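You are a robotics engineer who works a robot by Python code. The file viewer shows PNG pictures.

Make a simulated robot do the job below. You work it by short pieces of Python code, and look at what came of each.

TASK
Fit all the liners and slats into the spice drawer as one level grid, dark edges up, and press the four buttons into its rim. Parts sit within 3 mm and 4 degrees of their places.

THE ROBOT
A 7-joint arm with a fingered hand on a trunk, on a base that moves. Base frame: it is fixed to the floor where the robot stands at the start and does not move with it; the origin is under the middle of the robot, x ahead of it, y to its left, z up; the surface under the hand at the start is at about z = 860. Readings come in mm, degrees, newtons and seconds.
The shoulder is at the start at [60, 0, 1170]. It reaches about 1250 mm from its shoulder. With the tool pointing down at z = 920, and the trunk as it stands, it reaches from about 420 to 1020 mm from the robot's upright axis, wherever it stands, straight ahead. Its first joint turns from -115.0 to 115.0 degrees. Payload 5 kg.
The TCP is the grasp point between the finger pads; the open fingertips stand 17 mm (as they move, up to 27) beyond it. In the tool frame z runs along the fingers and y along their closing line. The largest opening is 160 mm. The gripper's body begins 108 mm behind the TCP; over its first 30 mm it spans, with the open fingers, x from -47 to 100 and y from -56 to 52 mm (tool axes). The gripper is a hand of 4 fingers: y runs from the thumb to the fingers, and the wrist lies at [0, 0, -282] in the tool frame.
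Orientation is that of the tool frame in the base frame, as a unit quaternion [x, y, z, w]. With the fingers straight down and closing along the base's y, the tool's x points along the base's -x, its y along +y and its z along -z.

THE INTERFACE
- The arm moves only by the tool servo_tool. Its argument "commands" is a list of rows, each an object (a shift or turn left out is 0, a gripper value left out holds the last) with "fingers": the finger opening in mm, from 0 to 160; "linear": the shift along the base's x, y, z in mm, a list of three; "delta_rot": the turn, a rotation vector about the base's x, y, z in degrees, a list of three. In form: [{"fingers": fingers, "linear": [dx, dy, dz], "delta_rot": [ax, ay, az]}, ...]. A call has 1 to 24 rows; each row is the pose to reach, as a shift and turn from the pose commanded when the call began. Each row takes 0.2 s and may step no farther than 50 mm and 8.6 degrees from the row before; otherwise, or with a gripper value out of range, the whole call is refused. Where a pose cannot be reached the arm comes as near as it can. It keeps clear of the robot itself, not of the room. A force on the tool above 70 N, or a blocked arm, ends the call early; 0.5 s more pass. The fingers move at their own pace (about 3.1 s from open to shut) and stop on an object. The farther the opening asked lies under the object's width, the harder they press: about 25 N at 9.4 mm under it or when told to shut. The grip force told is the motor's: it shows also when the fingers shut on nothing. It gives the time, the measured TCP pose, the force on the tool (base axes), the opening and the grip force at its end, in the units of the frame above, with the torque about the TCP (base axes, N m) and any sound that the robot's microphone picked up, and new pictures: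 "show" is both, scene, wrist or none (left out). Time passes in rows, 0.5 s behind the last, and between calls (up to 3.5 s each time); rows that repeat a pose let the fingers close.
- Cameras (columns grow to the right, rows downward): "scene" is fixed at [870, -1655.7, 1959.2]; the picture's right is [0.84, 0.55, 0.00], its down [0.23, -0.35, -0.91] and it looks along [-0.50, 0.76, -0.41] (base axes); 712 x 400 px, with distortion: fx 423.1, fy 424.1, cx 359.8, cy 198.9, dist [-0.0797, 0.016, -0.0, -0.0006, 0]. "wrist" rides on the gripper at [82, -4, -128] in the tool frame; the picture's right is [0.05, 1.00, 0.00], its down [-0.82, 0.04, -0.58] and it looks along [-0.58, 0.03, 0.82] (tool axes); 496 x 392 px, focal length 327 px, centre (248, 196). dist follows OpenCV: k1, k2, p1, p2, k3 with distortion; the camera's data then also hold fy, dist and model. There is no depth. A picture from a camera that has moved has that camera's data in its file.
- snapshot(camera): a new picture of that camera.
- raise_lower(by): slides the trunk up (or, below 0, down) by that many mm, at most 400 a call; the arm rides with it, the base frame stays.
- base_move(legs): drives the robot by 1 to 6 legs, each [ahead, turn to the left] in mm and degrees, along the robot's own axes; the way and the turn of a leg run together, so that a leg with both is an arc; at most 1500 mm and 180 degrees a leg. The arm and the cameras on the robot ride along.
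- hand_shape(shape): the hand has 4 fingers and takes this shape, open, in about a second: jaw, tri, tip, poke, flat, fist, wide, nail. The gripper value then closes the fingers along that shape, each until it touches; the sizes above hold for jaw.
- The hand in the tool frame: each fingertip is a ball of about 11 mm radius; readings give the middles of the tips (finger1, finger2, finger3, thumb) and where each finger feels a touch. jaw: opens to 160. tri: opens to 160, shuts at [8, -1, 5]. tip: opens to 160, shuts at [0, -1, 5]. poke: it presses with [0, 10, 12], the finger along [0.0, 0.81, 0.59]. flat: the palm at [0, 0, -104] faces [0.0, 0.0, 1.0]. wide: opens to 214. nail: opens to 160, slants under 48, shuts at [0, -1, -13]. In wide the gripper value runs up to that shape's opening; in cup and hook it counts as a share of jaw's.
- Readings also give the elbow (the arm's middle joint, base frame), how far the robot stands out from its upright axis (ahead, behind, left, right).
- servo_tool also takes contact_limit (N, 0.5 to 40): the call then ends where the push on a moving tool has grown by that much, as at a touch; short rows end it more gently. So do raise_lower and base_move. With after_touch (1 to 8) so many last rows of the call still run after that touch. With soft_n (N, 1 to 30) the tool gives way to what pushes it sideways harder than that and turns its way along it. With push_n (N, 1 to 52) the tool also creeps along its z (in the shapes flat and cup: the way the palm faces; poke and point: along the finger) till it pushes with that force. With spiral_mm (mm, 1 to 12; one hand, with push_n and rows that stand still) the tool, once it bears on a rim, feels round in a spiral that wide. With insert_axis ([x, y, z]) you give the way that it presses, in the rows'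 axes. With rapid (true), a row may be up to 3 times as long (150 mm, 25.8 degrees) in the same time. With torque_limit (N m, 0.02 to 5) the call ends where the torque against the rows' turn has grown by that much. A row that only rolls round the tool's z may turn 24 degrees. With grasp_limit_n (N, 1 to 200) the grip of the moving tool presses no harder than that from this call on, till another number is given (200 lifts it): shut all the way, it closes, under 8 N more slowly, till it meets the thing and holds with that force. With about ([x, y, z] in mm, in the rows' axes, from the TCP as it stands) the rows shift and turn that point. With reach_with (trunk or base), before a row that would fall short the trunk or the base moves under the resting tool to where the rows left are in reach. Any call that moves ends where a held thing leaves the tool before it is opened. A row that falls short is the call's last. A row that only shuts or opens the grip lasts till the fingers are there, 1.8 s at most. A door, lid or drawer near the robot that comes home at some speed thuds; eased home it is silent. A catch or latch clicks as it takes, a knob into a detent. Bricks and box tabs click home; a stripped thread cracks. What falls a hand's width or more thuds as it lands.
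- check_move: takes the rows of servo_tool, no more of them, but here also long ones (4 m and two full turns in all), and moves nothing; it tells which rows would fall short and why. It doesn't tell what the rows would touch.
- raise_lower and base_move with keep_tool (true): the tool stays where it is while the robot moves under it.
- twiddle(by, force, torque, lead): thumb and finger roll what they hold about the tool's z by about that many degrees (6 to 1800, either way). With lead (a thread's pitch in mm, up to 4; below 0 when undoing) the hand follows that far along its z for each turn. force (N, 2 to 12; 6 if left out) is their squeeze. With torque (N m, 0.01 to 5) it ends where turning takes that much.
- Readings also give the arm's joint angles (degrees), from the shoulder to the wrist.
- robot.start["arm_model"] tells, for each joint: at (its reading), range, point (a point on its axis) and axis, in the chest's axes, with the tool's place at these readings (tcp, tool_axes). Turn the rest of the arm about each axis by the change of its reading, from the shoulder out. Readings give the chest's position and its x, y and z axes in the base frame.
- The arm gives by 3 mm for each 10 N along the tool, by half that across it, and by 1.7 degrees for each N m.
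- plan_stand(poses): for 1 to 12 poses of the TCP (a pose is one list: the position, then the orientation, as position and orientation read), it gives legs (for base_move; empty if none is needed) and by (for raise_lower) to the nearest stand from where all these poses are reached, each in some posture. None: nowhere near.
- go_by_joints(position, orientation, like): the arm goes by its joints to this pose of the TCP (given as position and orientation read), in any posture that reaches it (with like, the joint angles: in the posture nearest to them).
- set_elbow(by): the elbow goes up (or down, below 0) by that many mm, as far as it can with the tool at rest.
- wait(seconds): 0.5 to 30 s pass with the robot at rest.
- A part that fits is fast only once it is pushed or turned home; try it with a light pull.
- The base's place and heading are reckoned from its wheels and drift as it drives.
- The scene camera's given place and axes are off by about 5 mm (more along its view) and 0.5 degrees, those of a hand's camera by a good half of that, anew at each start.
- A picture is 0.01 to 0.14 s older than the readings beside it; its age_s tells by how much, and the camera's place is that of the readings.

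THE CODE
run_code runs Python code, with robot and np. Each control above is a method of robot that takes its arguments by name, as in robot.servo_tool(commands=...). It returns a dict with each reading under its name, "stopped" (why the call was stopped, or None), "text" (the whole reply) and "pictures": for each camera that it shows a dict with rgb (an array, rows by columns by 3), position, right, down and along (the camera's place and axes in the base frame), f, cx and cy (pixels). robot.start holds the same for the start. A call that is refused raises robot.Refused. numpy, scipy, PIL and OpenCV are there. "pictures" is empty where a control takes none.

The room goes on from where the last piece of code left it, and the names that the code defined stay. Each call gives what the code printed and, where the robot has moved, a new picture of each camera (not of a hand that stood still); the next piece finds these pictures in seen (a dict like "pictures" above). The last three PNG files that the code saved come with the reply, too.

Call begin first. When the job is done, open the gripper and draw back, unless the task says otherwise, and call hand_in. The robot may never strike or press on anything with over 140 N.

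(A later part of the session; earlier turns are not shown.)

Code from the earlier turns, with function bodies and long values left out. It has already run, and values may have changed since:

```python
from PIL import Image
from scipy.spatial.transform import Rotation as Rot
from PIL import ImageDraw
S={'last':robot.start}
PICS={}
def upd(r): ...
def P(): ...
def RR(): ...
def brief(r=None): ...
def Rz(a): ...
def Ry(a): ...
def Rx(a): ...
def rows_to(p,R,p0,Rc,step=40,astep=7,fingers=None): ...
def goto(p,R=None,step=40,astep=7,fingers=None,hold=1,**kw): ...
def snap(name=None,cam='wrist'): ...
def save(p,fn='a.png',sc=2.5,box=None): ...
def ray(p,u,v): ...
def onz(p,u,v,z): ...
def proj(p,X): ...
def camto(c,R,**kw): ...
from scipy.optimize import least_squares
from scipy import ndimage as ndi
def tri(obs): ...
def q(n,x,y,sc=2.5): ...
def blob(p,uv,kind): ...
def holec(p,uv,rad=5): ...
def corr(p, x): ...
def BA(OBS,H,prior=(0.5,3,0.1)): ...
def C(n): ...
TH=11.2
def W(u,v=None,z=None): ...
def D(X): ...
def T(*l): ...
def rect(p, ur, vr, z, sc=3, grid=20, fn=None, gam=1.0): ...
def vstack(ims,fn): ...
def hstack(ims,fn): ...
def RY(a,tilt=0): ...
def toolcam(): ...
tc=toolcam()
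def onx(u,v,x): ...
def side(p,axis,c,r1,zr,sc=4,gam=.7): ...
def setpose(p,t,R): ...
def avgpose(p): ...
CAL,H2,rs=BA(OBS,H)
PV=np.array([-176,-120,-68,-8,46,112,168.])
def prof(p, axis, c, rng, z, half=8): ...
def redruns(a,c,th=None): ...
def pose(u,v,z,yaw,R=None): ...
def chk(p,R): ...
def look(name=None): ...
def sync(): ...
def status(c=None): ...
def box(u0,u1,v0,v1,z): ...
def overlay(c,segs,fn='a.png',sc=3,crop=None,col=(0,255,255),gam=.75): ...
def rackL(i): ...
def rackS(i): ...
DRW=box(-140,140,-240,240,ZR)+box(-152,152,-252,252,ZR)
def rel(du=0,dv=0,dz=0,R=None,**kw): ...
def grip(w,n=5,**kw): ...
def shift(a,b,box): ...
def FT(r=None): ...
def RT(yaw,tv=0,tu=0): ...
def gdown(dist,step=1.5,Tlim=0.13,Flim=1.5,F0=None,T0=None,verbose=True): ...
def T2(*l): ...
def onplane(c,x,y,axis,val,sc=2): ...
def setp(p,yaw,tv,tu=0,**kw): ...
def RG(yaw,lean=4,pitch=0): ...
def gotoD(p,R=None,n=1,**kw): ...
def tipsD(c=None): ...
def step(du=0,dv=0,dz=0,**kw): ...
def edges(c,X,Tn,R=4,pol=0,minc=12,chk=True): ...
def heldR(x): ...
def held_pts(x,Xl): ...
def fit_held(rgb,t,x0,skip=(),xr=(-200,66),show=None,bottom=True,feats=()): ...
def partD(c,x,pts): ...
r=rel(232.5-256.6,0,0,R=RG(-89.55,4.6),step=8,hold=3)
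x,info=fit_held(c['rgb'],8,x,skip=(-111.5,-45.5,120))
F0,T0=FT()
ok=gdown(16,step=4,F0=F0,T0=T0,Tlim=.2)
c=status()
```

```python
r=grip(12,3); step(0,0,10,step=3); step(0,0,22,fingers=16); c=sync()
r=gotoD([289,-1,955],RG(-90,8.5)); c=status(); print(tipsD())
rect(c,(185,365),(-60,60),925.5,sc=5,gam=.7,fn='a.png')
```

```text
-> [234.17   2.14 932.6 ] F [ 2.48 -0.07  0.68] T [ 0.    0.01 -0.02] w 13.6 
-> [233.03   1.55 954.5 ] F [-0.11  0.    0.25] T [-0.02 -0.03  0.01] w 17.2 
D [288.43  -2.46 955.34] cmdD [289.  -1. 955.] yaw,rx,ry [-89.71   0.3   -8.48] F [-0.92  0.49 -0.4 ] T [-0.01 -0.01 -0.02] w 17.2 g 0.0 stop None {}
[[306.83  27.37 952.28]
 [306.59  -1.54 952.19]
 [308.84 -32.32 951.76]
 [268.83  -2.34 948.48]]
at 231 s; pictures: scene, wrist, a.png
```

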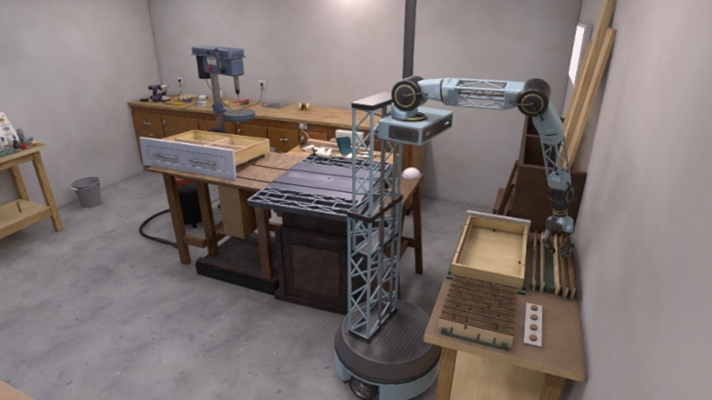

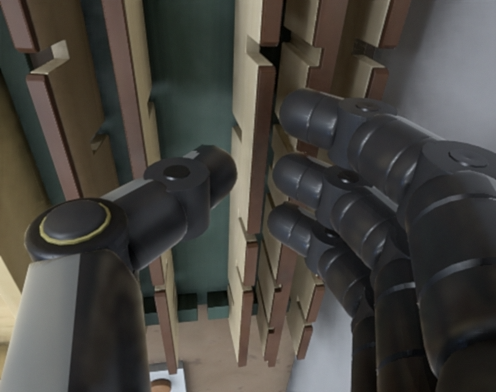

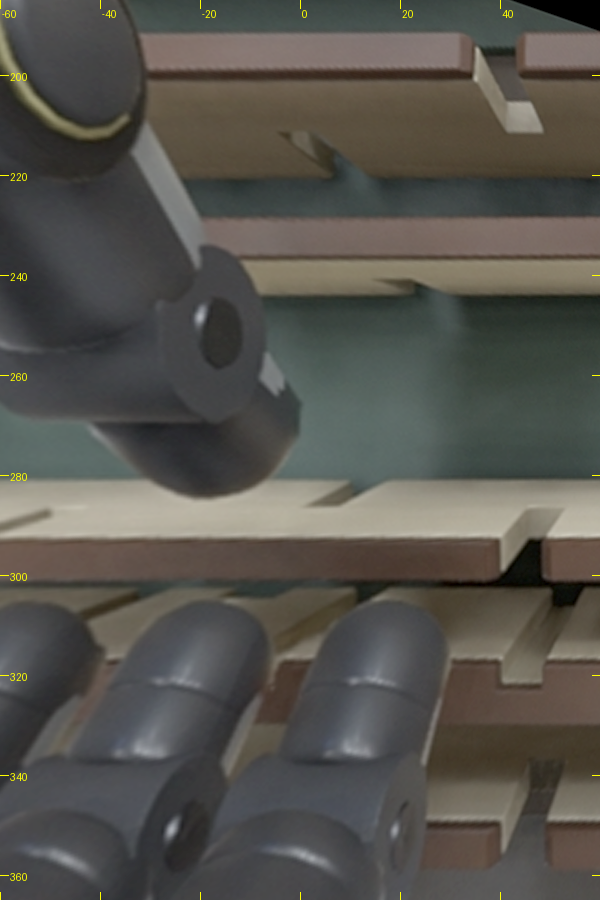

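```python
step(2,1,-20,step=4,contact_limit=5)
step(-3,0,-2); step(-3,0,-2); step(-0.5,0,-4,step=2,contact_limit=5)
c=look(); d=D(c['t_']); print(d)
step(288.2-d[0],0,923-d[2],step=2,contact_limit=6)
r=grip(0,4); c=status(); print(tipsD(),r.get('touch'))
step(-0.5,0,10,step=3); step(0,0,19,step=4)
r=rel(0,0,2,R=RG(-90,4.6),hold=3); c=status(); print(r.get('touch'))
x,info=fit_held(c['rgb'],8,[0,0,-2.3,0,0,5],skip=(-120,-68,46),show='a.png'); print(x,info); print(partD(c,x,[(-200,0,60),(0,0,60),(200,0,60)]))
```

```text
-> [292.19   0.13 934.1 ] F [0.01 0.01 0.11] T [-0.02  0.02 -0.02] w 17.3 
-> [289.6    0.44 932.5 ] F [-0.07 -0.01  0.11] T [-0.01  0.02  0.02] w 17.3 
-> [286.48  -0.37 930.1 ] F [ 0.12 -0.    0.1 ] T [ 0.   -0.04 -0.01] w 17.3 
-> [286.36   0.06 927.4 ] F [-0.95  0.56  2.49] T [-0.02 -0.08 -0.03] w 15.8 
[286.45  -0.25 927.49]
-> [285.79   0.28 923.9 ] F [-1.94  0.49  2.5 ] T [-0.01 -0.05 -0.02] w 17.2 stopped in row 4: the force on the tool changed by as much as was asked; the commanded pose now lies on the row's line, as far along as the tool got
D [287.66   0.68 923.87] cmdD [285.79   0.28 923.9 ] yaw,rx,ry [-89.72   0.25  -8.9 ] F [ 2.47  0.12 -0.6 ] T [ 0.01 -0.01 -0.01] w 4.8 g 24.7 stop None {'mean force': [0.72, 0.27, 0.69], 'touch': [[29.7, 4.7, 5.2], [-0.4, 3.7, 5.8], [-29.6, 3.5, 5.1], [0.6, -4.0, 4.4]]}
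[[300.86  30.17 920.09]
 [299.59   1.26 920.07]
 [300.31 -29.74 920.35]
 [275.     1.13 918.75]] [[29.7, 4.7, 5.2], [-0.4, 3.7, 5.8], [-29.6, 3.5, 5.1], [0.6, -4.0, 4.4]]
-> [287.68  -0.51 933.7 ] F [-0.34 -0.22 -1.24] T [-0.02 -0.02  0.02] w 4.8 
-> [288.17  -1.11 952.7 ] F [ 0.   -0.19 -1.56] T [ 0.02 -0.02  0.  ] w 4.9 
D [288.48  -1.13 956.38] cmdD [285.29   0.28 954.9 ] yaw,rx,ry [-90.09   0.09  -4.41] F [-0.1   0.53 -0.5 ] T [-0.01  0.   -0.01] w 4.9 g 25.3 stop None {'mean force': [-0.45, 0.02, -1.09], 'touch': [[30.0, 5.2, 4.7], [0.0, 4.8, 5.5], [-30.7, 3.5, 5.9], [0.1, -4.1, 3.5]]}
[[30.0, 5.2, 4.7], [0.0, 4.8, 5.5], [-30.7, 3.5, 5.9], [0.1, -4.1, 3.5]]
[-0.    1.11 -1.78  0.32  0.05  5.24] [(0, 45, 48), (1, 66, 66), (2, 47, 52)]
[[ 287.19 -200.98  897.75]
 [ 288.58   -0.98  898.25]
 [ 289.97  199.01  898.75]]
at 242 s; pictures: scene, wrist, a.png
```

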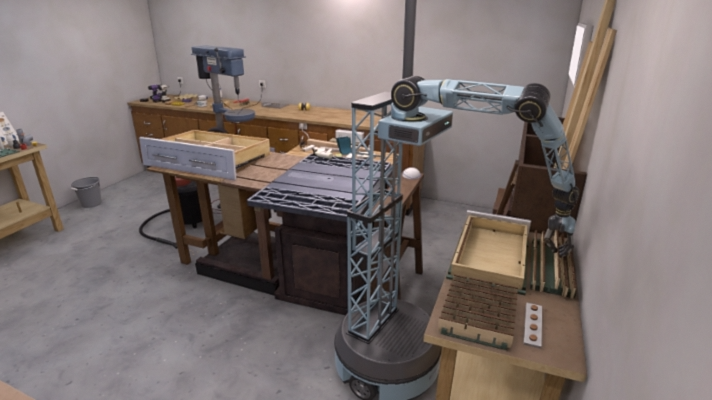

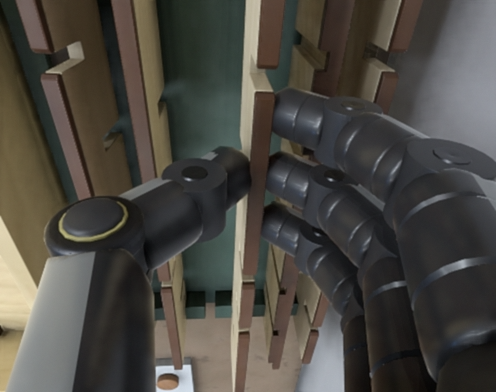

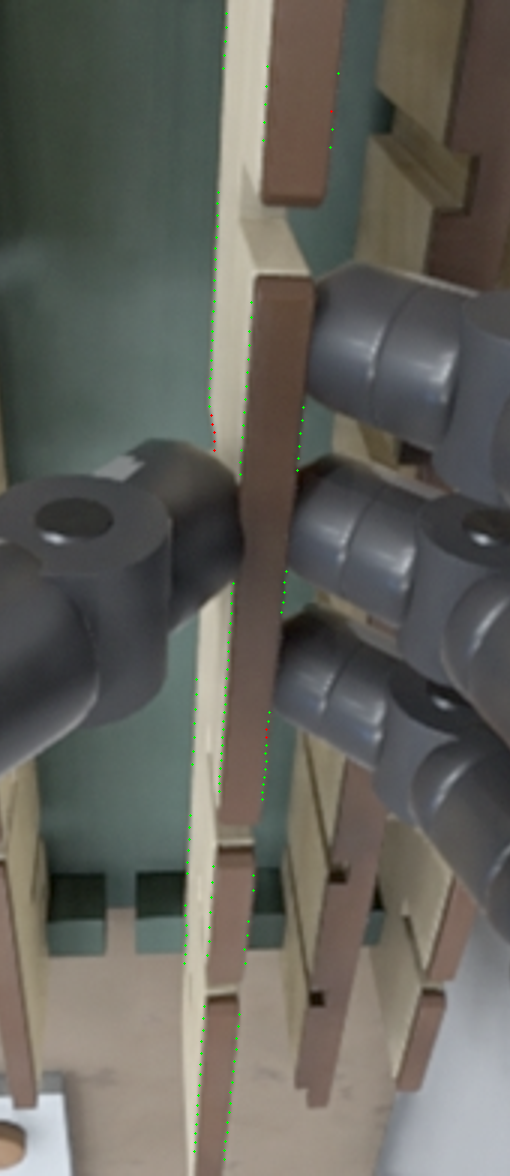

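```python
r=rel(261.9-288.6,0,-6,R=RG(-89.6,4.9),step=8,hold=3); c=status()
x,info=fit_held(c['rgb'],8,x,skip=(-120,-68,46)); print(x,info); print(partD(c,x,[(-200,0,60),(0,0,60),(200,0,60)]))
rect(c,(200,320),(-230,-160),885,sc=8,gam=.6,grid=10,fn='a.png')
```

```text
D [259.89   0.62 950.89] cmdD [258.59   0.28 948.9 ] yaw,rx,ry [-89.66   0.11  -4.39] F [-0.1   0.02 -0.9 ] T [-0.   -0.01  0.02] w 4.9 g 25.2 stop None {'mean force': [-0.15, 0.23, -1.58], 'touch': [[30.3, 4.6, 5.0], [-0.4, 3.3, 5.6], [-29.5, 3.6, 4.3], [-0.1, -4.4, 3.6]]}
[ 0.    0.99 -1.71  0.56  0.09  5.12] [(0, 41, 41), (1, 66, 66), (2, 35, 39)]
[[ 259.24 -199.19  892.07]
 [ 259.97    0.81  892.67]
 [ 260.7   200.81  893.27]]
at 244 s; pictures: scene, wrist, a.png
```

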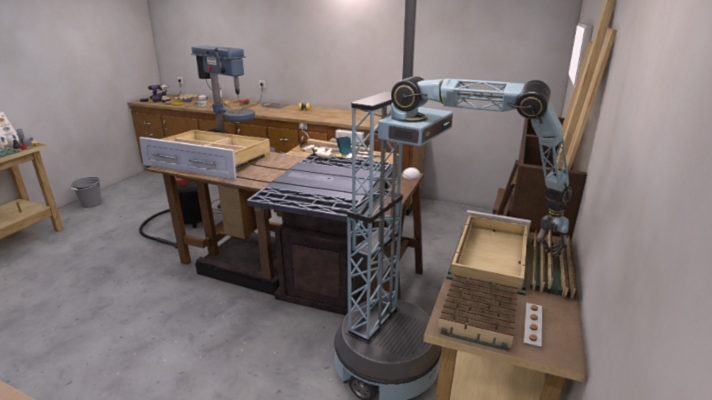

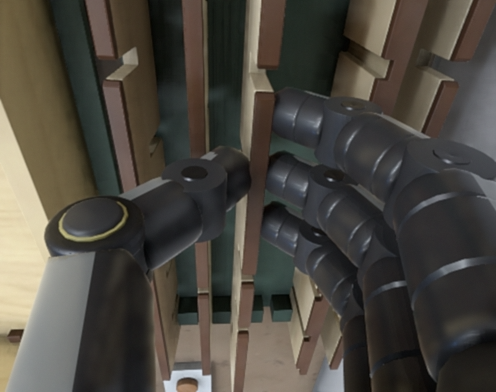

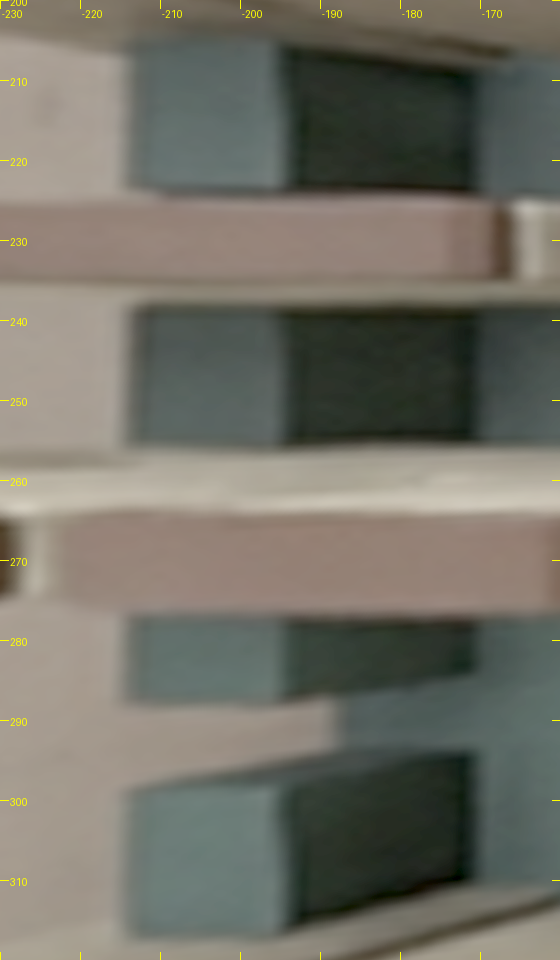

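```python
r=rel(2.3,0,0,R=RG(-89.45,4.9),hold=3); c=status()
x,info=fit_held(c['rgb'],8,x,skip=(-120,-68,46)); print(x,info); print(partD(c,x,[(-200,0,60),(0,0,60),(200,0,60)]))
F0=np.array([0,0,-1.3]);T0=np.zeros(3)
ok=gdown(14,step=2,F0=F0,T0=T0)
if ok: gdown(18,step=2,F0=F0,T0=T0,Flim=1.5)
c=status(); overlay(c,[],sc=1.5 and 2)
```

```text
D [261.54  -0.12 948.4 ] cmdD [260.89   0.28 948.9 ] yaw,rx,ry [-89.62   0.15  -4.4 ] F [-0.04 -0.2  -1.8 ] T [0.02 0.04 0.  ] w 4.9 g 25.4 stop None {'mean force': [0.23, -0.05, -1.32], 'touch': [[29.9, 5.7, 4.4], [0.0, 4.0, 5.1], [-30.0, 3.4, 4.4], [0.5, -3.6, 4.5]]}
[ 0.    0.99 -1.66  0.55  0.12  5.13] [(0, 38, 39), (1, 66, 66), (2, 34, 38)]
[[ 261.06 -199.87  889.32]
 [ 261.63    0.13  890.13]
 [ 262.19  200.13  890.95]]
 z 948.3 dF [ 0.06  0.29 -0.3 ] dT [0.01 0.02 0.02] w 4.9 
 z 945.4 dF [ 0.12  0.08 -0.7 ] dT [0.01 0.03 0.02] w 4.9 
 z 944.2 dF [ 1.96 -0.39 -0.5 ] dT [-0.    0.03  0.  ] w 4.9 
 z 941.2 dF [-0.28  1.18 -1.8 ] dT [0.02 0.01 0.  ] w 4.9 
 z 939.2 dF [0.02 1.12 0.1 ] dT [0.   0.01 0.03] w 4.9 
 z 936.8 dF [ 0.41  0.53 -0.9 ] dT [ 0.    0.   -0.03] w 4.9 
 z 934.8 dF [ 0.2  -0.04  0.3 ] dT [-0.02 -0.02 -0.02] w 4.8 
 z 932.2 dF [0.1  0.49 0.6 ] dT [-0.03 -0.    0.03] w 5.0 
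 z 929.5 dF [-1.   0.1  0.1] dT [0.   0.01 0.01] w 5.0 
 z 928.4 dF [-0.08 -0.9   0.5 ] dT [0.02 0.04 0.  ] w 5.0 
 z 925.8 dF [-0.22 -0.06 -1.  ] dT [-0.01  0.02  0.02] w 5.0 
 z 924.8 dF [-0.43  0.39  0.8 ] dT [-0.01  0.07  0.01] w 5.0 
 z 924.4 dF [-0.61 -0.49  1.4 ] dT [0.04 0.04 0.  ] w 5.0 
 z 922.5 dF [-1.57 -1.22  7.  ] dT [0.04 0.   0.03] w 5.0 
D [262.81  -0.02 922.86] cmdD [260.89   0.28 920.9 ] yaw,rx,ry [-89.59   0.14  -4.46] F [-1.57 -1.22  5.7 ] T [0.04 0.   0.03] w 5.0 g 25.1 stop None {'touch': [[29.5, 3.8, 5.0], [-0.5, 4.0, 5.1], [-30.6, 4.5, 5.3], [-0.2, -4.0, 3.3]]}
at 252 s; pictures: scene, wrist, a.png
```

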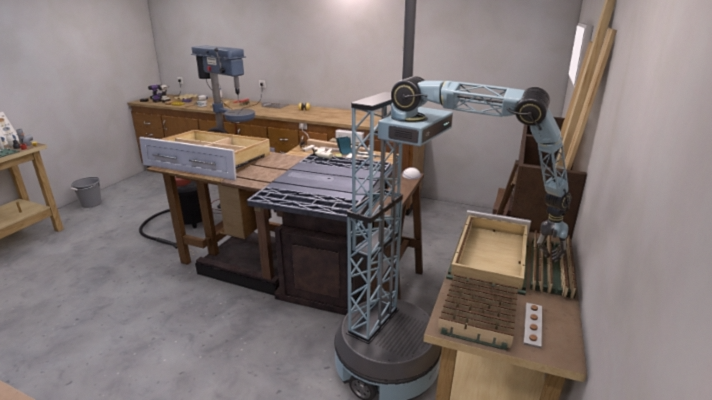

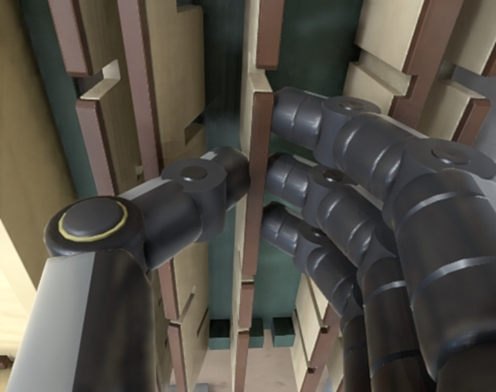

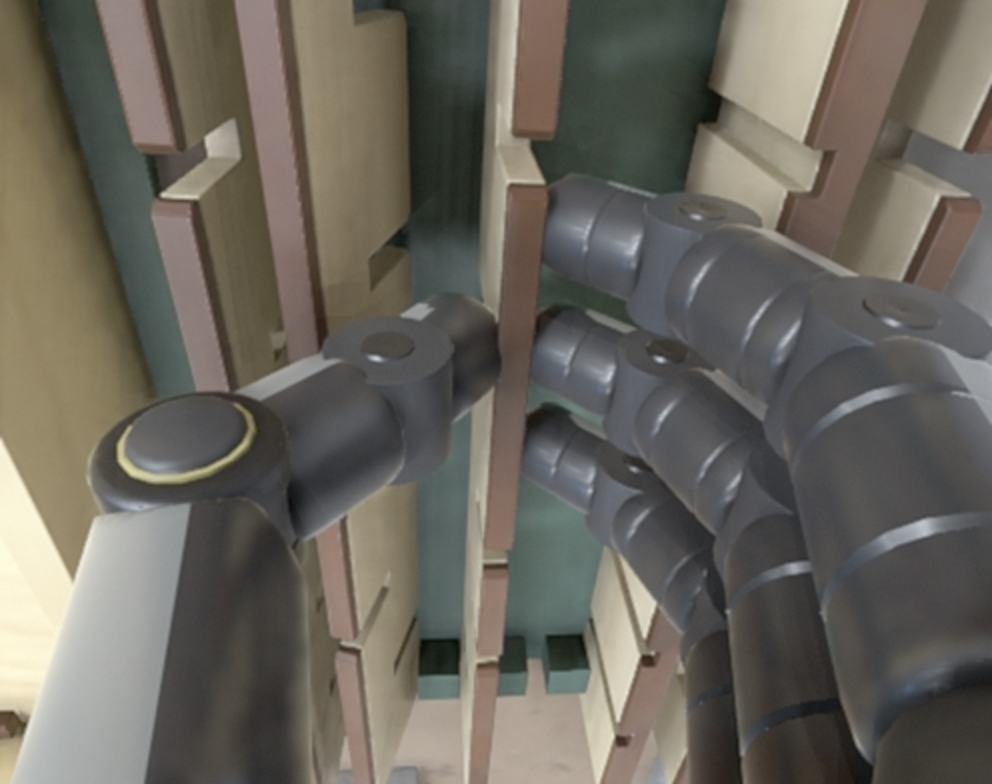

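```python
step(0,0,1.5); r=grip(12,3); step(0,0,10,step=3); step(0,0,22,fingers=20); c=sync()
r=gotoD([318,-1,955],RG(-90,8.5)); c=status(); print(tipsD())
rect(c,(245,395),(-60,60),925.5,sc=5,gam=.7,fn='a.png')
```

```text
-> [262.67   0.37 922.6 ] F [-1.22 -0.87  2.9 ] T [0.05 0.01 0.02] w 5.0 
-> [262.3    0.54 932.7 ] F [-0.18 -0.12  0.35] T [-0.03 -0.01  0.02] w 11.9 
-> [259.9    1.83 956.8 ] F [-0.25 -0.17  0.09] T [-0.05 -0.05 -0.01] w 19.9 
D [321.41  -0.75 955.37] cmdD [318.  -1. 955.] yaw,rx,ry [-90.06   0.06  -8.24] F [-0.37  0.69  0.3 ] T [-0.01  0.01  0.04] w 20.4 g 0.1 stop None {}
[[341.69  29.24 952.98]
 [342.41  -1.06 950.63]
 [342.45 -31.36 952.22]
 [299.04  -1.52 947.98]]
at 258 s; pictures: scene, wrist, a.png
```

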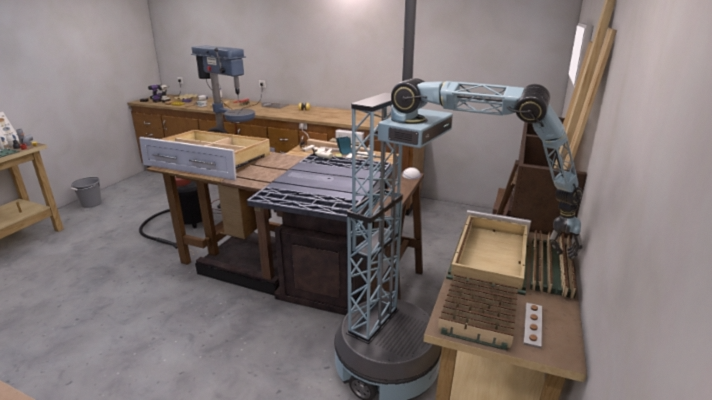

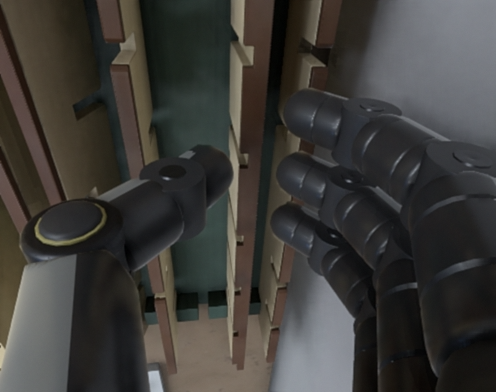

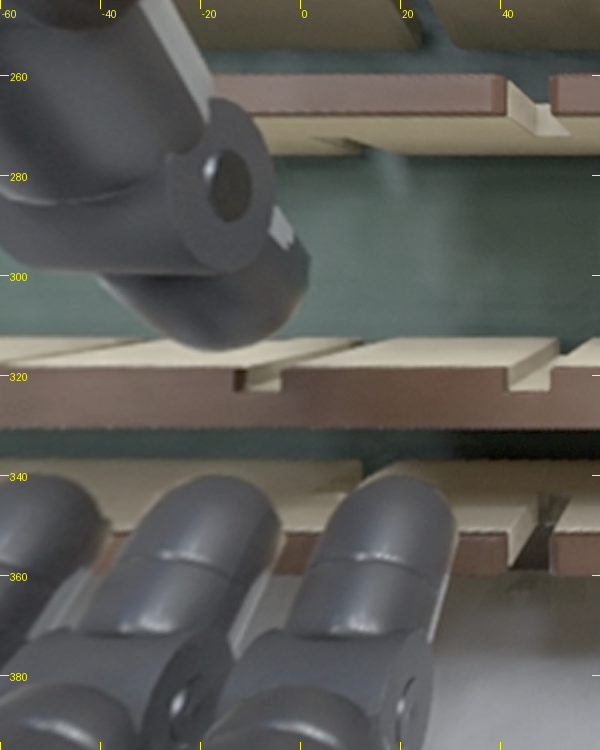

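```python
step(-1,3,-20,step=4,contact_limit=5)
step(-2,0,-2.5); step(-2,0,-2.5); step(0,0,-4,step=2,contact_limit=6)
c=look(); d=D(c['t_']); print(d,S['last'].get('touch'))
step(319.5-d[0],0,922.5-d[2],step=2,contact_limit=8)
r=grip(0,4); c=status(); print(tipsD(),r.get('touch'))
step(-0.5,0,10,step=3); step(-1,0,19,step=4)
r=rel(0,0,2,R=RG(-90,4.6),hold=3); c=status(); print(r.get('touch'))
x,info=fit_held(c['rgb'],12,[0,0,-2.3,0,0,5],skip=PV-3,show='a.png'); print(x,info); print(partD(c,x,[(-200,0,60),(0,0,60),(200,0,60)]))
```

```text
-> [320.74   1.21 934.5 ] F [ 0.27 -0.13 -0.36] T [0.02 0.02 0.  ] w 20.4 
-> [317.87   1.67 932.9 ] F [ 0.06 -0.15 -0.04] T [-0.01 -0.01  0.  ] w 20.4 
-> [313.99   1.11 929.2 ] F [ 0.88 -0.08  0.54] T [ 0.03 -0.01  0.03] w 20.3 
-> [316.15   0.69 926.4 ] F [ 0.03 -0.06  0.68] T [ 0.01 -0.05 -0.03] w 20.3 
[316.13   0.63 925.63] [None, [0.5, 34.8, 4.5], [-30.3, 31.1, 5.0], None]
-> [317.56   2.14 924.  ] F [-3.97 -0.53  4.51] T [ 0.02 -0.2  -0.02] w 19.8 
D [320.12   1.63 922.55] cmdD [316.37   2.   922.87] yaw,rx,ry [-90.01   0.01  -8.33] F [ 0.33  0.65 -0.2 ] T [-0.03 -0.04  0.01] w 9.4 g 24.7 stop None {'mean force': [-0.93, -0.33, 2.23], 'touch': [[29.9, 5.7, 5.4], [0.2, 6.0, 4.6], [-29.5, 5.2, 4.8], [0.3, -6.0, 4.2]]}
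[[335.62  31.43 918.87]
 [335.52   1.13 918.84]
 [334.6  -28.07 918.9 ]
 [304.48   1.63 916.83]] [[29.9, 5.7, 5.4], [0.2, 6.0, 4.6], [-29.5, 5.2, 4.8], [0.3, -6.0, 4.2]]
-> [319.53  -0.29 931.7 ] F [ 1.04  0.49 -2.22] T [ 0.03 -0.03  0.03] w 9.4 
-> [319.19   0.59 953.1 ] F [ 0.23  0.01 -1.85] T [ 0.01 -0.02  0.04] w 9.4 
D [318.26  -0.31 953.2 ] cmdD [314.87   2.   953.87] yaw,rx,ry [-90.14   0.16  -4.41] F [-0.14 -0.18 -1.2 ] T [ 0.01  0.01 -0.01] w 9.4 g 25.0 stop None {'mean force': [-0.34, 0.25, -1.73], 'touch': [[29.5, 5.8, 5.4], [-0.8, 6.5, 4.6], [-30.0, 6.0, 4.4], [0.1, -6.2, 4.1]]}
[[29.5, 5.8, 5.4], [-0.8, 6.5, 4.6], [-30.0, 6.0, 4.4], [0.1, -6.2, 4.1]]
[ 0.    0.25 -2.01  0.09  0.09  3.72] [(0, 40, 40), (1, 59, 59), (2, 45, 46)]
[[ 318.32 -200.04  894.29]
 [ 319.08   -0.04  895.22]
 [ 319.84  199.96  896.15]]
at 269 s; pictures: scene, wrist, a.png
```

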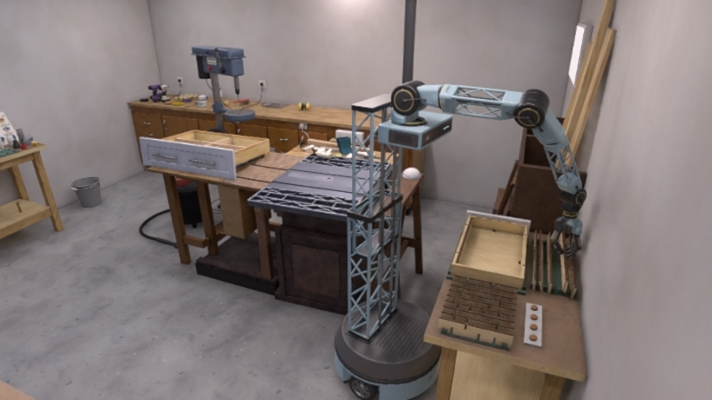

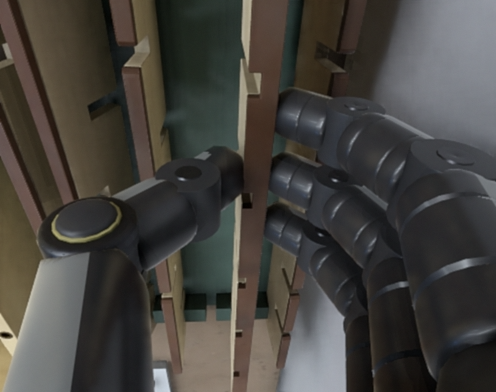

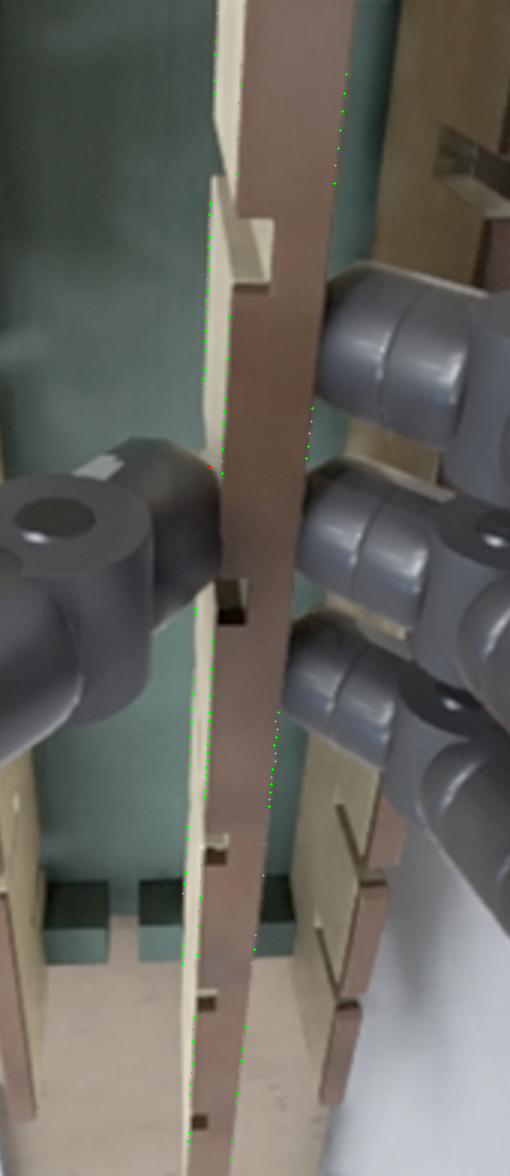

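```python
r=rel(0,0,54,step=10); sync()
r=gotoD([100,2,1000],RG(-89.9,4),step=15,hold=2); c=status()
def gfe(ps,y,w=4.5): return [(p_+s_*w,-s_,y) for p_ in ps for s_ in(-1,1)]
x,info=fit_held(c['rgb'],12,[-2.3,0.25,-2,0.1,0.1,3.7],skip=PV,feats=gfe([-176,-120,-68,-8,46],-3.5),show='a.png'); print(x,info); print(partD(c,x,[(-239,0,60),(0,0,60),(239,0,60)]))
overlay(c,DRW,'b.png',sc=2)
```

```text
D [100.23   2.59 999.63] cmdD [ 100.    2. 1000.] yaw,rx,ry [-90.12  -0.08  -3.81] F [ 0.   0.  -2.7] T [ 0.03 -0.02 -0.04] w 9.0 g 24.4 stop None {'touch': [[29.7, 5.8, 4.9], [0.4, 6.2, 4.5], [-30.3, 6.0, 5.8], [-0.2, -6.6, 4.2]]}
[-3.05  0.28 -1.98  0.14  0.54  1.21] [(0, 42, 42), (1, 58, 58), (2, 3, 6), (3, 1, 2), (4, 2, 2), (5, 2, 2), (6, 2, 2), (7, 0, 2), (8, 1, 1), (9, 0, 0), (10, 0, 2), (11, 0, 2), (12, 2, 2)]
[[ 102.09 -238.96  939.73]
 [ 103.09    0.03  941.7 ]
 [ 104.09  239.02  943.66]]
at 276 s; pictures: scene, wrist, a.png, b.png
```

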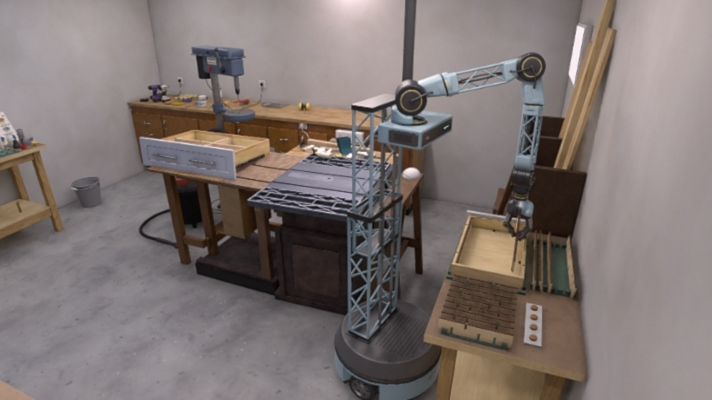

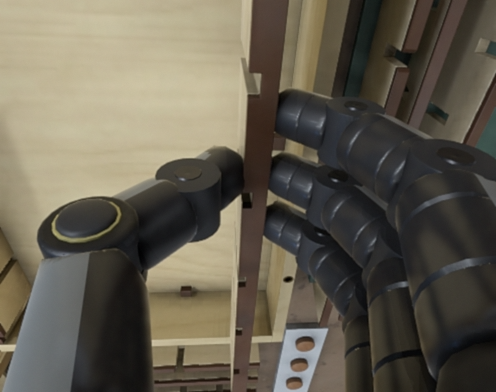

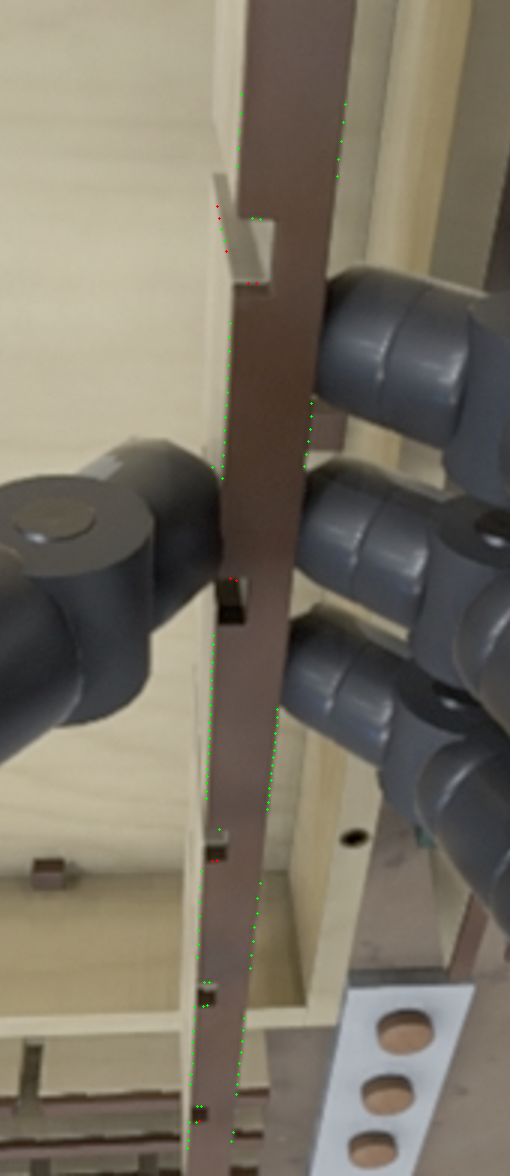

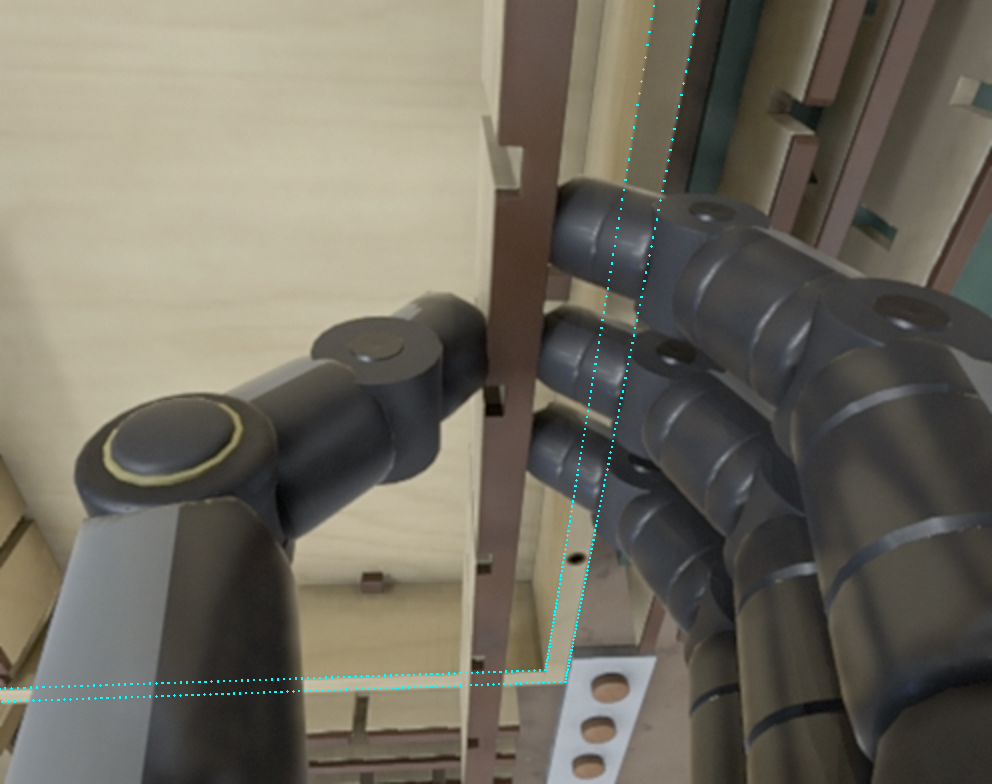

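```python
look('L4hold')
def rim_samples(g,ds=8):
    # g: du,dv,dyaw,z,halfW,halfL,wall
    du,dv,dy,z,hw,hl,wt=g[:7]; out=[]
    for s_ in(-1,1):
        v=np.arange(-232,233,ds); v=v[(np.abs(v+148.5)>9)&(np.abs(v-139.3)>9)]; o=np.ones(len(v))
        out.append((np.stack([s_*hw*o,v,z*o],1),[-s_,0,0],[0,1,0])); out.append((np.stack([s_*(hw+wt)*o,v,z*o],1),[s_,0,0],[0,1,0]))
        u=np.arange(-124,125,ds); o=np.ones(len(u))
        out.append((np.stack([u,s_*hl*o,z*o],1),[0,-s_,0],[1,0,0]))
        if s_<0: out.append((np.stack([u,s_*(hl+wt)*o,z*o],1),[0,s_,0],[1,0,0]))
    Rg=Rz(TH+dy); og=W(du,dv,0)
    return [(Rg.apply(X)+og,Rg.apply(o),Rg.apply(t)) for X,o,t in out]
def holes3(g): 
    Rg=Rz(TH+g[2]); return Rg.apply([[s_*(g[4]+g[6]/2),v,g[3]] for s_ in(-1,1) for v in(g[7],g[8])])+W(g[0],g[1],0)
def pert(p,e):
    p=dict(p); setpose(p,p['t_']+e[:3],Rot.from_rotvec(e[3:],degrees=True)*p['R_']); p['t_']=p['t_']+e[:3]; p['R_']=Rot.from_rotvec(e[3:],degrees=True)*p['R_']; return p
names=['top2','rackS1','rackS3','rackS4','y90a','y180a','rackL1','rackL2','rackL3','rackL4','tip30','lean1','lean2','lean3','lean4','st1','st2','endS','L4hold']
g=np.array([0,0,0,932.3,139.8,239.5,12,-148.4,139.3]); cal=CAL.copy(); E=np.zeros((len(names),6))
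from scipy.sparse import lil_matrix
for it,R in enumerate((4,2.5,2)):
    data=[]
    for i,n in enumerate(names):
        c=corr(pert(PICS[n],E[i]),cal); ms=[];ns=[];ks=[]
        for X,o,t in rim_samples(g):
            m,nn,st=edges(c,X,(o,t),R=R,minc=7); ms.append(m);ns.append(nn);ks.append(st>0)
        k=np.concatenate(ks); hs=[]
        for j,Xh in enumerate(holes3(g)):
            if (Xh-c['position'])@c['along']<30: continue
            uv=proj(c,Xh); h=holec(c,uv,3)
            if h and np.linalg.norm(h[0]-uv)<R+.5 and min(h[1])>4.5: hs.append((j,h[0]))
        data.append((k,np.concatenate(ms)[k],np.concatenate(ns)[k],hs))
    def res(z):
        g_=z[:9];cal_=z[9:16];E_=z[16:].reshape(-1,6); Xs=np.concatenate([a[0] for a in rim_samples(g_)]); Hs=holes3(g_); out=[]
        for i,n in enumerate(names):
            c=corr(pert(PICS[n],E_[i]),cal_); k,m,nn,hs=data[i]
            r1=((proj(c,Xs[k])-m)*nn).sum(1)/0.35; r1=np.sign(r1)*np.sqrt(np.log1p(r1**2))*0.35
            out+=[r1]+[(proj(c,Hs[j])-uv)/0.3 for j,uv in hs]+[E_[i]/[.8,.8,.8,.12,.12,.12]]
        return np.concatenate(out+[cal_/[.5,.5,.5,3,3,3,.3]])
    o=least_squares(res,np.concatenate([g,cal,E.ravel()]),max_nfev=12); g=o.x[:9];cal=o.x[9:16];E=o.x[16:].reshape(-1,6)
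    print(g,cal,o.cost)
for n,e,d in zip(names,E,data): print(n,e,d[0].sum(),len(d[3]))
```

```text
[  -0.3    -1.08    0.08  932.41  139.85  239.71   12.01 -147.81  140.08] [-0.59 -0.14 -0.02 -2.35 -0.09  0.66  0.03] 50.06411133531532
[  -0.3    -1.07    0.07  932.39  139.86  239.72   12.01 -147.81  140.09] [-0.59 -0.14 -0.02 -2.33 -0.09  0.62  0.04] 42.82457488747401
[  -0.3    -1.06    0.07  932.39  139.86  239.72   12.01 -147.82  140.08] [-0.59 -0.15 -0.02 -2.33 -0.09  0.65  0.04] 40.98576502972688
top2 [-0.21 -0.06  0.43 -0.05  0.04  0.03] 265 4
rackS1 [ 0.24  0.56 -0.11  0.03 -0.01 -0.07] 84 1
rackS3 [ 0.23 -0.28 -0.23 -0.04 -0.01 -0.02] 80 1
rackS4 [ 0.15 -0.13 -0.08 -0.02 -0.   -0.03] 45 0
y90a [-0.05 -0.72  0.36 -0.08  0.02  0.01] 140 2
y180a [ 0.62 -0.5  -0.16 -0.05  0.02  0.1 ] 265 2
rackL1 [ 0.31 -0.04 -0.2   0.01 -0.04 -0.02] 100 1
rackL2 [-0.49  0.09 -0.28  0.04  0.03  0.01] 99 2
rackL3 [ 0.58  0.33 -0.27  0.02 -0.04 -0.01] 47 1
rackL4 [-0.64 -0.28  0.45 -0.03  0.06  0.  ] 51 1
tip30 [-0.37 -0.06 -0.37 -0.01 -0.01 -0.  ] 140 1
lean1 [-0.22 -0.29  0.15 -0.02  0.06  0.05] 142 1
lean2 [-0.05  0.14  0.49  0.   -0.01  0.05] 202 0
lean3 [ 0.14 -0.24 -0.17 -0.02 -0.01  0.02] 68 1
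lean4 [-0.24  0.04  0.17  0.02  0.01 -0.01] 123 1
st1 [ 0.08  0.57  0.12  0.03  0.01 -0.05] 96 1
st2 [ 0.29  0.42 -0.15  0.02 -0.01 -0.01] 104 1
endS [-0.54  0.2  -0.07  0.   -0.   -0.04] 43 0
L4hold [ 0.17  0.26 -0.07  0.   -0.    0.04] 67 1
at 276 s; pictures: none, as the robot has not moved
```

```python
O=W(g[0],g[1],0); TH=TH+g[2]; CAL=cal.copy(); G0=g.copy(); G0[:3]=0; ZR=G0[3]; tc=toolcam(); print(O,TH,tc)
for n,e in zip(names,E): PICS[n]=pert(PICS[n],e)
DRW=box(-139.86,139.86,-239.7,239.7,ZR)+box(-151.87,151.87,-251.7,251.7,ZR)
EXTRA=[]
def loc(p=None,verbose=False,extra=None):
    if p is None: p=avgpose(snap())
    e=np.zeros(6)
    smp=rim_samples(G0,5)+[(Rz(TH).apply(X)+O,Rz(TH).apply(o),Rz(TH).apply(t)) for X,o,t in (EXTRA if extra is None else extra)]
    for R in(3,2):
        c=corr(pert(p,e),CAL); Xs=[];ms=[];ns=[];hs=[]
        for X,o,t in smp:
            m,nn,st=edges(c,X,(o,t),R=R,minc=7); k=st>0; Xs.append(X[k]);ms.append(m[k]);ns.append(nn[k])
        Xs,ms,ns=map(np.concatenate,(Xs,ms,ns))
        for Xh in holes3(G0):
            if (Xh-c['position'])@c['along']<30: continue
            uv=proj(c,Xh); h=holec(c,uv,3)
            if h and np.linalg.norm(h[0]-uv)<R and min(h[1])>4.5: hs.append((Xh,h[0]))
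        def res(z):
            c=corr(pert(p,z),CAL); r1=((proj(c,Xs)-ms)*ns).sum(1)/0.35 if len(Xs) else np.zeros(0); r1=np.sign(r1)*np.sqrt(np.log1p(r1**2))*0.3
            return np.concatenate([r1]+[(proj(c,X)-uv)/0.35 for X,uv in hs]+[z/[.5,.5,.5,.05,.05,.06]])
        e=least_squares(res,e).x
    if verbose: print('loc',Rz(-TH).apply(e[:3]),e[3:],len(Xs),len(hs))
    c=corr(pert(p,e),CAL); S['c']=c; return c
c=loc(verbose=True); status(c)
x,info=fit_held(c['rgb'],12,[-2.3,0.25,-2,0.1,0.1,3.7],skip=PV,feats=gfe([-176,-120,-68,-8,46],-3.5),bottom=False); print(x,info); print(partD(c,x,[(-239,0,60),(0,0,60),(239,0,60)]))
# grooves from the top views
def cross(p,axis,c0,rng,z,half=1,thr=8):
    a,pr=prof(p,axis,c0,rng,z,half); gq=np.linalg.norm(ndi.gaussian_filter1d(pr,5,axis=0,order=1),axis=1)*10
    from scipy.signal import find_peaks
    k,_=find_peaks(gq,height=thr,distance=15); return np.round(a[k],1)
print(cross(C('st1'),'v',-125.5,(-30,245),ZR)); print(cross(C('st2'),'v',-125.5,(-245,0),ZR))
for n,u in[('rackL2',354.5),('rackL2',293),('rackL2',262),('rackL2',327),('rackL2',229)]: print(u,cross(C(n),'v',u,(-260,245),925.5,half=2))
```

```text
[466.12 147.42   0.  ] 11.271456597219366 {'position': array([  82.17,   -6.81, -127.07]), 'right': array([0.05, 1.  , 0.  ]), 'down': array([-0.81,  0.04, -0.59]), 'along': array([-0.58,  0.03,  0.81]), 'f': np.float64(326.72923298555725), 'cx': 248.0, 'cy': 196.0}
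loc [ 0.22  0.15 -0.1 ] [ 0.   -0.    0.02] 99 1
D [100.75   3.68 999.54] cmdD [ 100.3     2.94 1000.  ] yaw,rx,ry [-90.17  -0.08  -3.81] F [ 0.   0.  -2.7] T [ 0.03 -0.02 -0.04] w 9.0 g 24.4 stop None {'touch': [[29.7, 5.8, 4.9], [0.4, 6.2, 4.5], [-30.3, 6.0, 5.8], [-0.2, -6.6, 4.2]]}
[-1.34  0.24 -4.29  0.24  0.97 -8.28] [(0, 40, 42), (1, 58, 58), (2, 2, 2), (3, 2, 2), (4, 2, 2), (5, 0, 2), (6, 2, 2), (7, 0, 2), (8, 0, 0), (9, 2, 2), (10, 0, 2), (11, 2, 2)]
[[ 112.43 -235.71  941.3 ]
 [ 113.28    3.26  945.18]
 [ 114.12  242.23  949.05]]
[-11.3  -9.4  42.1  43.7  51.4 107.1 109.  116.9 164.2 171.6 173.2 226.9 239.7]
[-239.6 -236.4 -232.  -226.6 -180.5 -179.  -171.  -123.9 -115.6  -72.1  -68.9  -64.5  -62.9  -12.8   -6.8   -5.1   -3.3]
354.5 [-231.7 -182.3 -179.1 -172.8 -169.4 -126.3 -123.8 -121.5 -118.6 -115.1 -113.4  -74.4  -72.2  -69.8  -61.5   39.9   46.6   50.2   52.4  107.3  109.6  113.9
  115.8  118.5  161.5  163.4  165.5  168.8  170.8  173.2  174.7  231.7]
293 [-231.9 -126.3 -123.3 -115.2 -112.9  -74.6  -71.8  -63.2  -60.8   39.1   41.5   47.4   49.9   52.6  115.4  118.6  232.   239.6]
262 [-231.6 -118.4 -115.5 -107.2 -105.2  -52.5  -50.3  -48.4  -41.2  -39.1  113.5  121.8  123.7  126.5  231.9  241.5]
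327 [-239.1]
229 [-251.   226.2  229.5]
at 276 s; pictures: none, as the robot has not moved
```

```python
PV=np.array([-175.5,-119.6,-67.6,-7.7,46.5,112.2,168.2])
import inspect
def fit_held(rgb,t,x0,skip=(),xr=(-200,66),show=None,bottom=True,feats=(),sig=(3,3,2,2,1,4)):
    c=dict(tc); c['rgb']=rgb; x=np.array(x0,float); x0=x.copy(); sig=np.array(sig,float)
    if not bottom: sig[5]=0.01
    if not len(feats): sig[[0,2,4]]=0.05
    xs=np.concatenate([np.arange(xr[0],-60,4.),np.arange(-60,xr[1],1.5)])
    ok=np.ones(len(xs),bool)
    for s_ in skip: ok&=np.abs(xs-s_)>8
    xs=xs[ok]; one=np.ones(len(xs))
    G=[(np.stack([xs,one*t/2,0*one],1),[0,1,0],[1,0,0],0,1),(np.stack([xs,-one*t/2,2.5*one],1),[0,-1,0],[1,0,0],1,1),(np.stack([xs,-one*t/2,60*one],1),[0,-1,0],[1,0,0],0,1)]
    for f,dr,y in feats: G.append((np.array([[f,y-.5,0],[f,y+.5,0]]),[dr,0,0],[0,1,0],0,3))
    for it,R in enumerate((7,4,2.5,2)):
        L=[];M=[];Nn=[];Wt=[];gi=[]
        for i,(Xl,o,tn,pol,w) in enumerate(G):
            if i==2 and (it==0 or not bottom): continue
            if i>2 and it==0: continue
            Rr=heldR(x); m,n,st=edges(c,held_pts(x,Xl),(Rr.apply(o),Rr.apply(tn)),R=(6 if (i==2 and it==1) else R),pol=pol,minc=6,chk=i<3)
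            if i==2:
                tl=proj(c,held_pts(x,Xl*[1,1,0])); A=np.polyfit(tl[:,1],tl[:,0],1); st[np.polyval(A,m[:,1])-m[:,0]<2.5]=0
            k=st>0; L.append(Xl[k]);M.append(m[k]);Nn.append(n[k]);gi+= [i]*k.sum();Wt+=[w]*k.sum()
        L,M,Nn=map(np.concatenate,(L,M,Nn)); gi=np.array(gi);Wt=np.array(Wt)
        s2=sig.copy()
        if it==0: s2[[0,2,4,5]]=0.02
        def raw(z): return ((proj(c,held_pts(z,L))-M)*Nn).sum(1)
        def res(z):
            r1=raw(z)/0.5; return np.concatenate([np.sign(r1)*np.sqrt(np.log1p(r1**2))*0.35*Wt,(z-x0)/s2])
        x=least_squares(res,x).x
    rr=raw(x)
    info=[(int((np.abs(rr[gi==i])<0.7).sum()),int((gi==i).sum())) for i in range(3)]+[round(float(rr[gi==i].mean()),1) if (gi==i).any() else None for i in range(3,len(G))]
    if show:
        sc=3; im=Image.fromarray((255*(rgb/255.)**.75).astype(np.uint8)).resize((496*sc,392*sc),Image.BICUBIC); d=ImageDraw.Draw(im)
        for m,r_ in zip((M+.5)*sc-.5,rr): d.ellipse([m[0]-1,m[1]-1,m[0]+1,m[1]+1],fill=(0,255,0) if abs(r_)<.7 else (255,0,0))
        im.crop((170*sc,0,340*sc,392*sc)).save(show)
    return x,info
def nfe(ps,y,w=4.5): return [(p_+w,-1,y) for p_ in ps]
x,info=fit_held(c['rgb'],12,[-2.3,0.25,-2.5,0.1,0.1,3.7],skip=PV,feats=nfe(PV[:5],-3.5),bottom=False,show='a.png'); print(x,info); print(partD(c,x,[(-239,0,60),(0,0,60),(239,0,60)]))
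```

```text
[-2.16  0.7  -3.07  0.1   0.22  3.7 ] [(45, 53), (77, 77), (0, 0), 2.4, -0.0, -0.9, -0.1, 0.1]
[[ 100.23 -237.32  942.03]
 [ 101.36    1.68  942.65]
 [ 102.49  240.68  943.27]]
at 276 s; pictures: a.png
```

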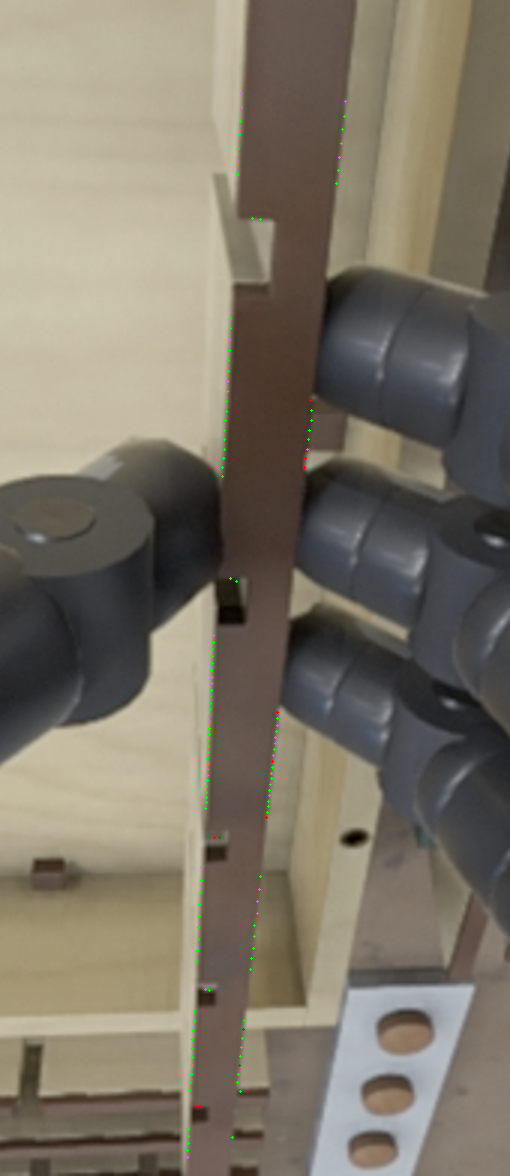

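```python
def adown(dist,step=2,F0=(0,0,-1.3),Tlim=0.15,Flim=2.0,kv=(0.1,0.1),verbose=True):
    F0=np.array(F0,float); done=0; sh=np.zeros(2)
    while done<dist-1e-6:
        s_=min(step,dist-done); r=rel(sh[0],sh[1],-s_,hold=2); done+=s_
        F,Tq=FT(r); dF=F-F0
        sh=np.where(np.abs(dF[:2])>1.0,np.clip(dF[:2]*kv,-.6,.6),0)
        hit=r['stopped'] or dF[2]>Flim or np.linalg.norm(dF[:2])>7 or np.abs(Tq[:2]).max()>Tlim+0.04*np.linalg.norm(dF[:2])
        if verbose or hit: print(' z',round(P()[2],1),'dF',dF,'T',Tq,'w',r['grip_width'],r['stopped'] or '')
        if hit: return False
    return True
r=rel(0,-1.7,-7,R=RG(-89.8,4))
F0=(0,0,-1.9)
ok=adown(18,step=3,F0=F0) and adown(18,step=2,F0=F0)
c=loc(); status(c)
x,info=fit_held(c['rgb'],12,x,skip=PV,feats=nfe(PV[1:5],-3.5),bottom=False); print(x,info); print(partD(c,x,[(-239,0,60),(0,0,60),(239,0,60)]))
```

```text
z 989.6 dF [ 0.29  0.33 -0.64] T [-0.03 -0.03  0.  ] w 9.0 
 z 985.9 dF [ 0.19 -0.23 -0.64] T [-0.   -0.01 -0.01] w 8.9 
 z 983.3 dF [ 0.08 -0.01 -0.27] T [-0.   -0.02  0.  ] w 8.9 
 z 979.1 dF [ 0.08 -0.17 -0.13] T [ 0.01 -0.    0.02] w 8.9 
 z 976.4 dF [ 0.17 -0.97  0.38] T [-0.    0.03  0.01] w 8.9 
 z 972.1 dF [-0.12 -0.22 -0.37] T [ 0.01  0.01 -0.01] w 8.9 
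 z 970.8 dF [ 0.11  0.28 -0.04] T [ 0.01  0.02 -0.02] w 8.9 
 z 970.2 dF [ 0.03  0.04 -0.26] T [0.02 0.03 0.01] w 9.0 
 z 967.9 dF [ 0.11 -0.06 -0.72] T [ 0.01  0.01 -0.01] w 9.0 
 z 965.2 dF [ 0.32 -0.19  0.12] T [ 0.01 -0.   -0.01] w 9.0 
 z 963.4 dF [-0.05  0.25  0.37] T [-0.01 -0.05 -0.02] w 9.0 
 z 960.6 dF [ 0.03 -0.26 -0.06] T [0.   0.02 0.03] w 9.0 
 z 960.3 dF [-0.03 -0.34  0.08] T [0.04 0.01 0.04] w 9.0 
 z 957.6 dF [ 0.23 -2.16  0.74] T [ 0.1   0.02 -0.04] w 9.0 
 z 954.5 dF [ 0.16 -0.84  0.04] T [ 0.02  0.03 -0.01] w 9.0 
D [101.56   1.74 954.76] cmdD [100.3    1.02 957.  ] yaw,rx,ry [-89.67  -0.09  -3.75] F [ 0.22 -0.45 -2.5 ] T [ 0.02  0.03 -0.01] w 9.0 g 24.6 stop None {'mean force': [0.32, -0.79, -1.86], 'touch': [[30.4, 5.5, 5.1], [0.2, 5.1, 5.2], [-29.3, 5.0, 5.3], [0.0, -6.1, 4.0]]}
[-2.19  0.54 -3.02  0.84 -0.4   3.7 ] [(48, 55), (76, 77), (0, 0), 0.0, -1.0, -0.1, 0.1]
[[  99.83 -239.95  899.95]
 [ 101.97   -0.97  897.81]
 [ 104.11  238.01  895.68]]
at 288 s; pictures: scene, wrist
```

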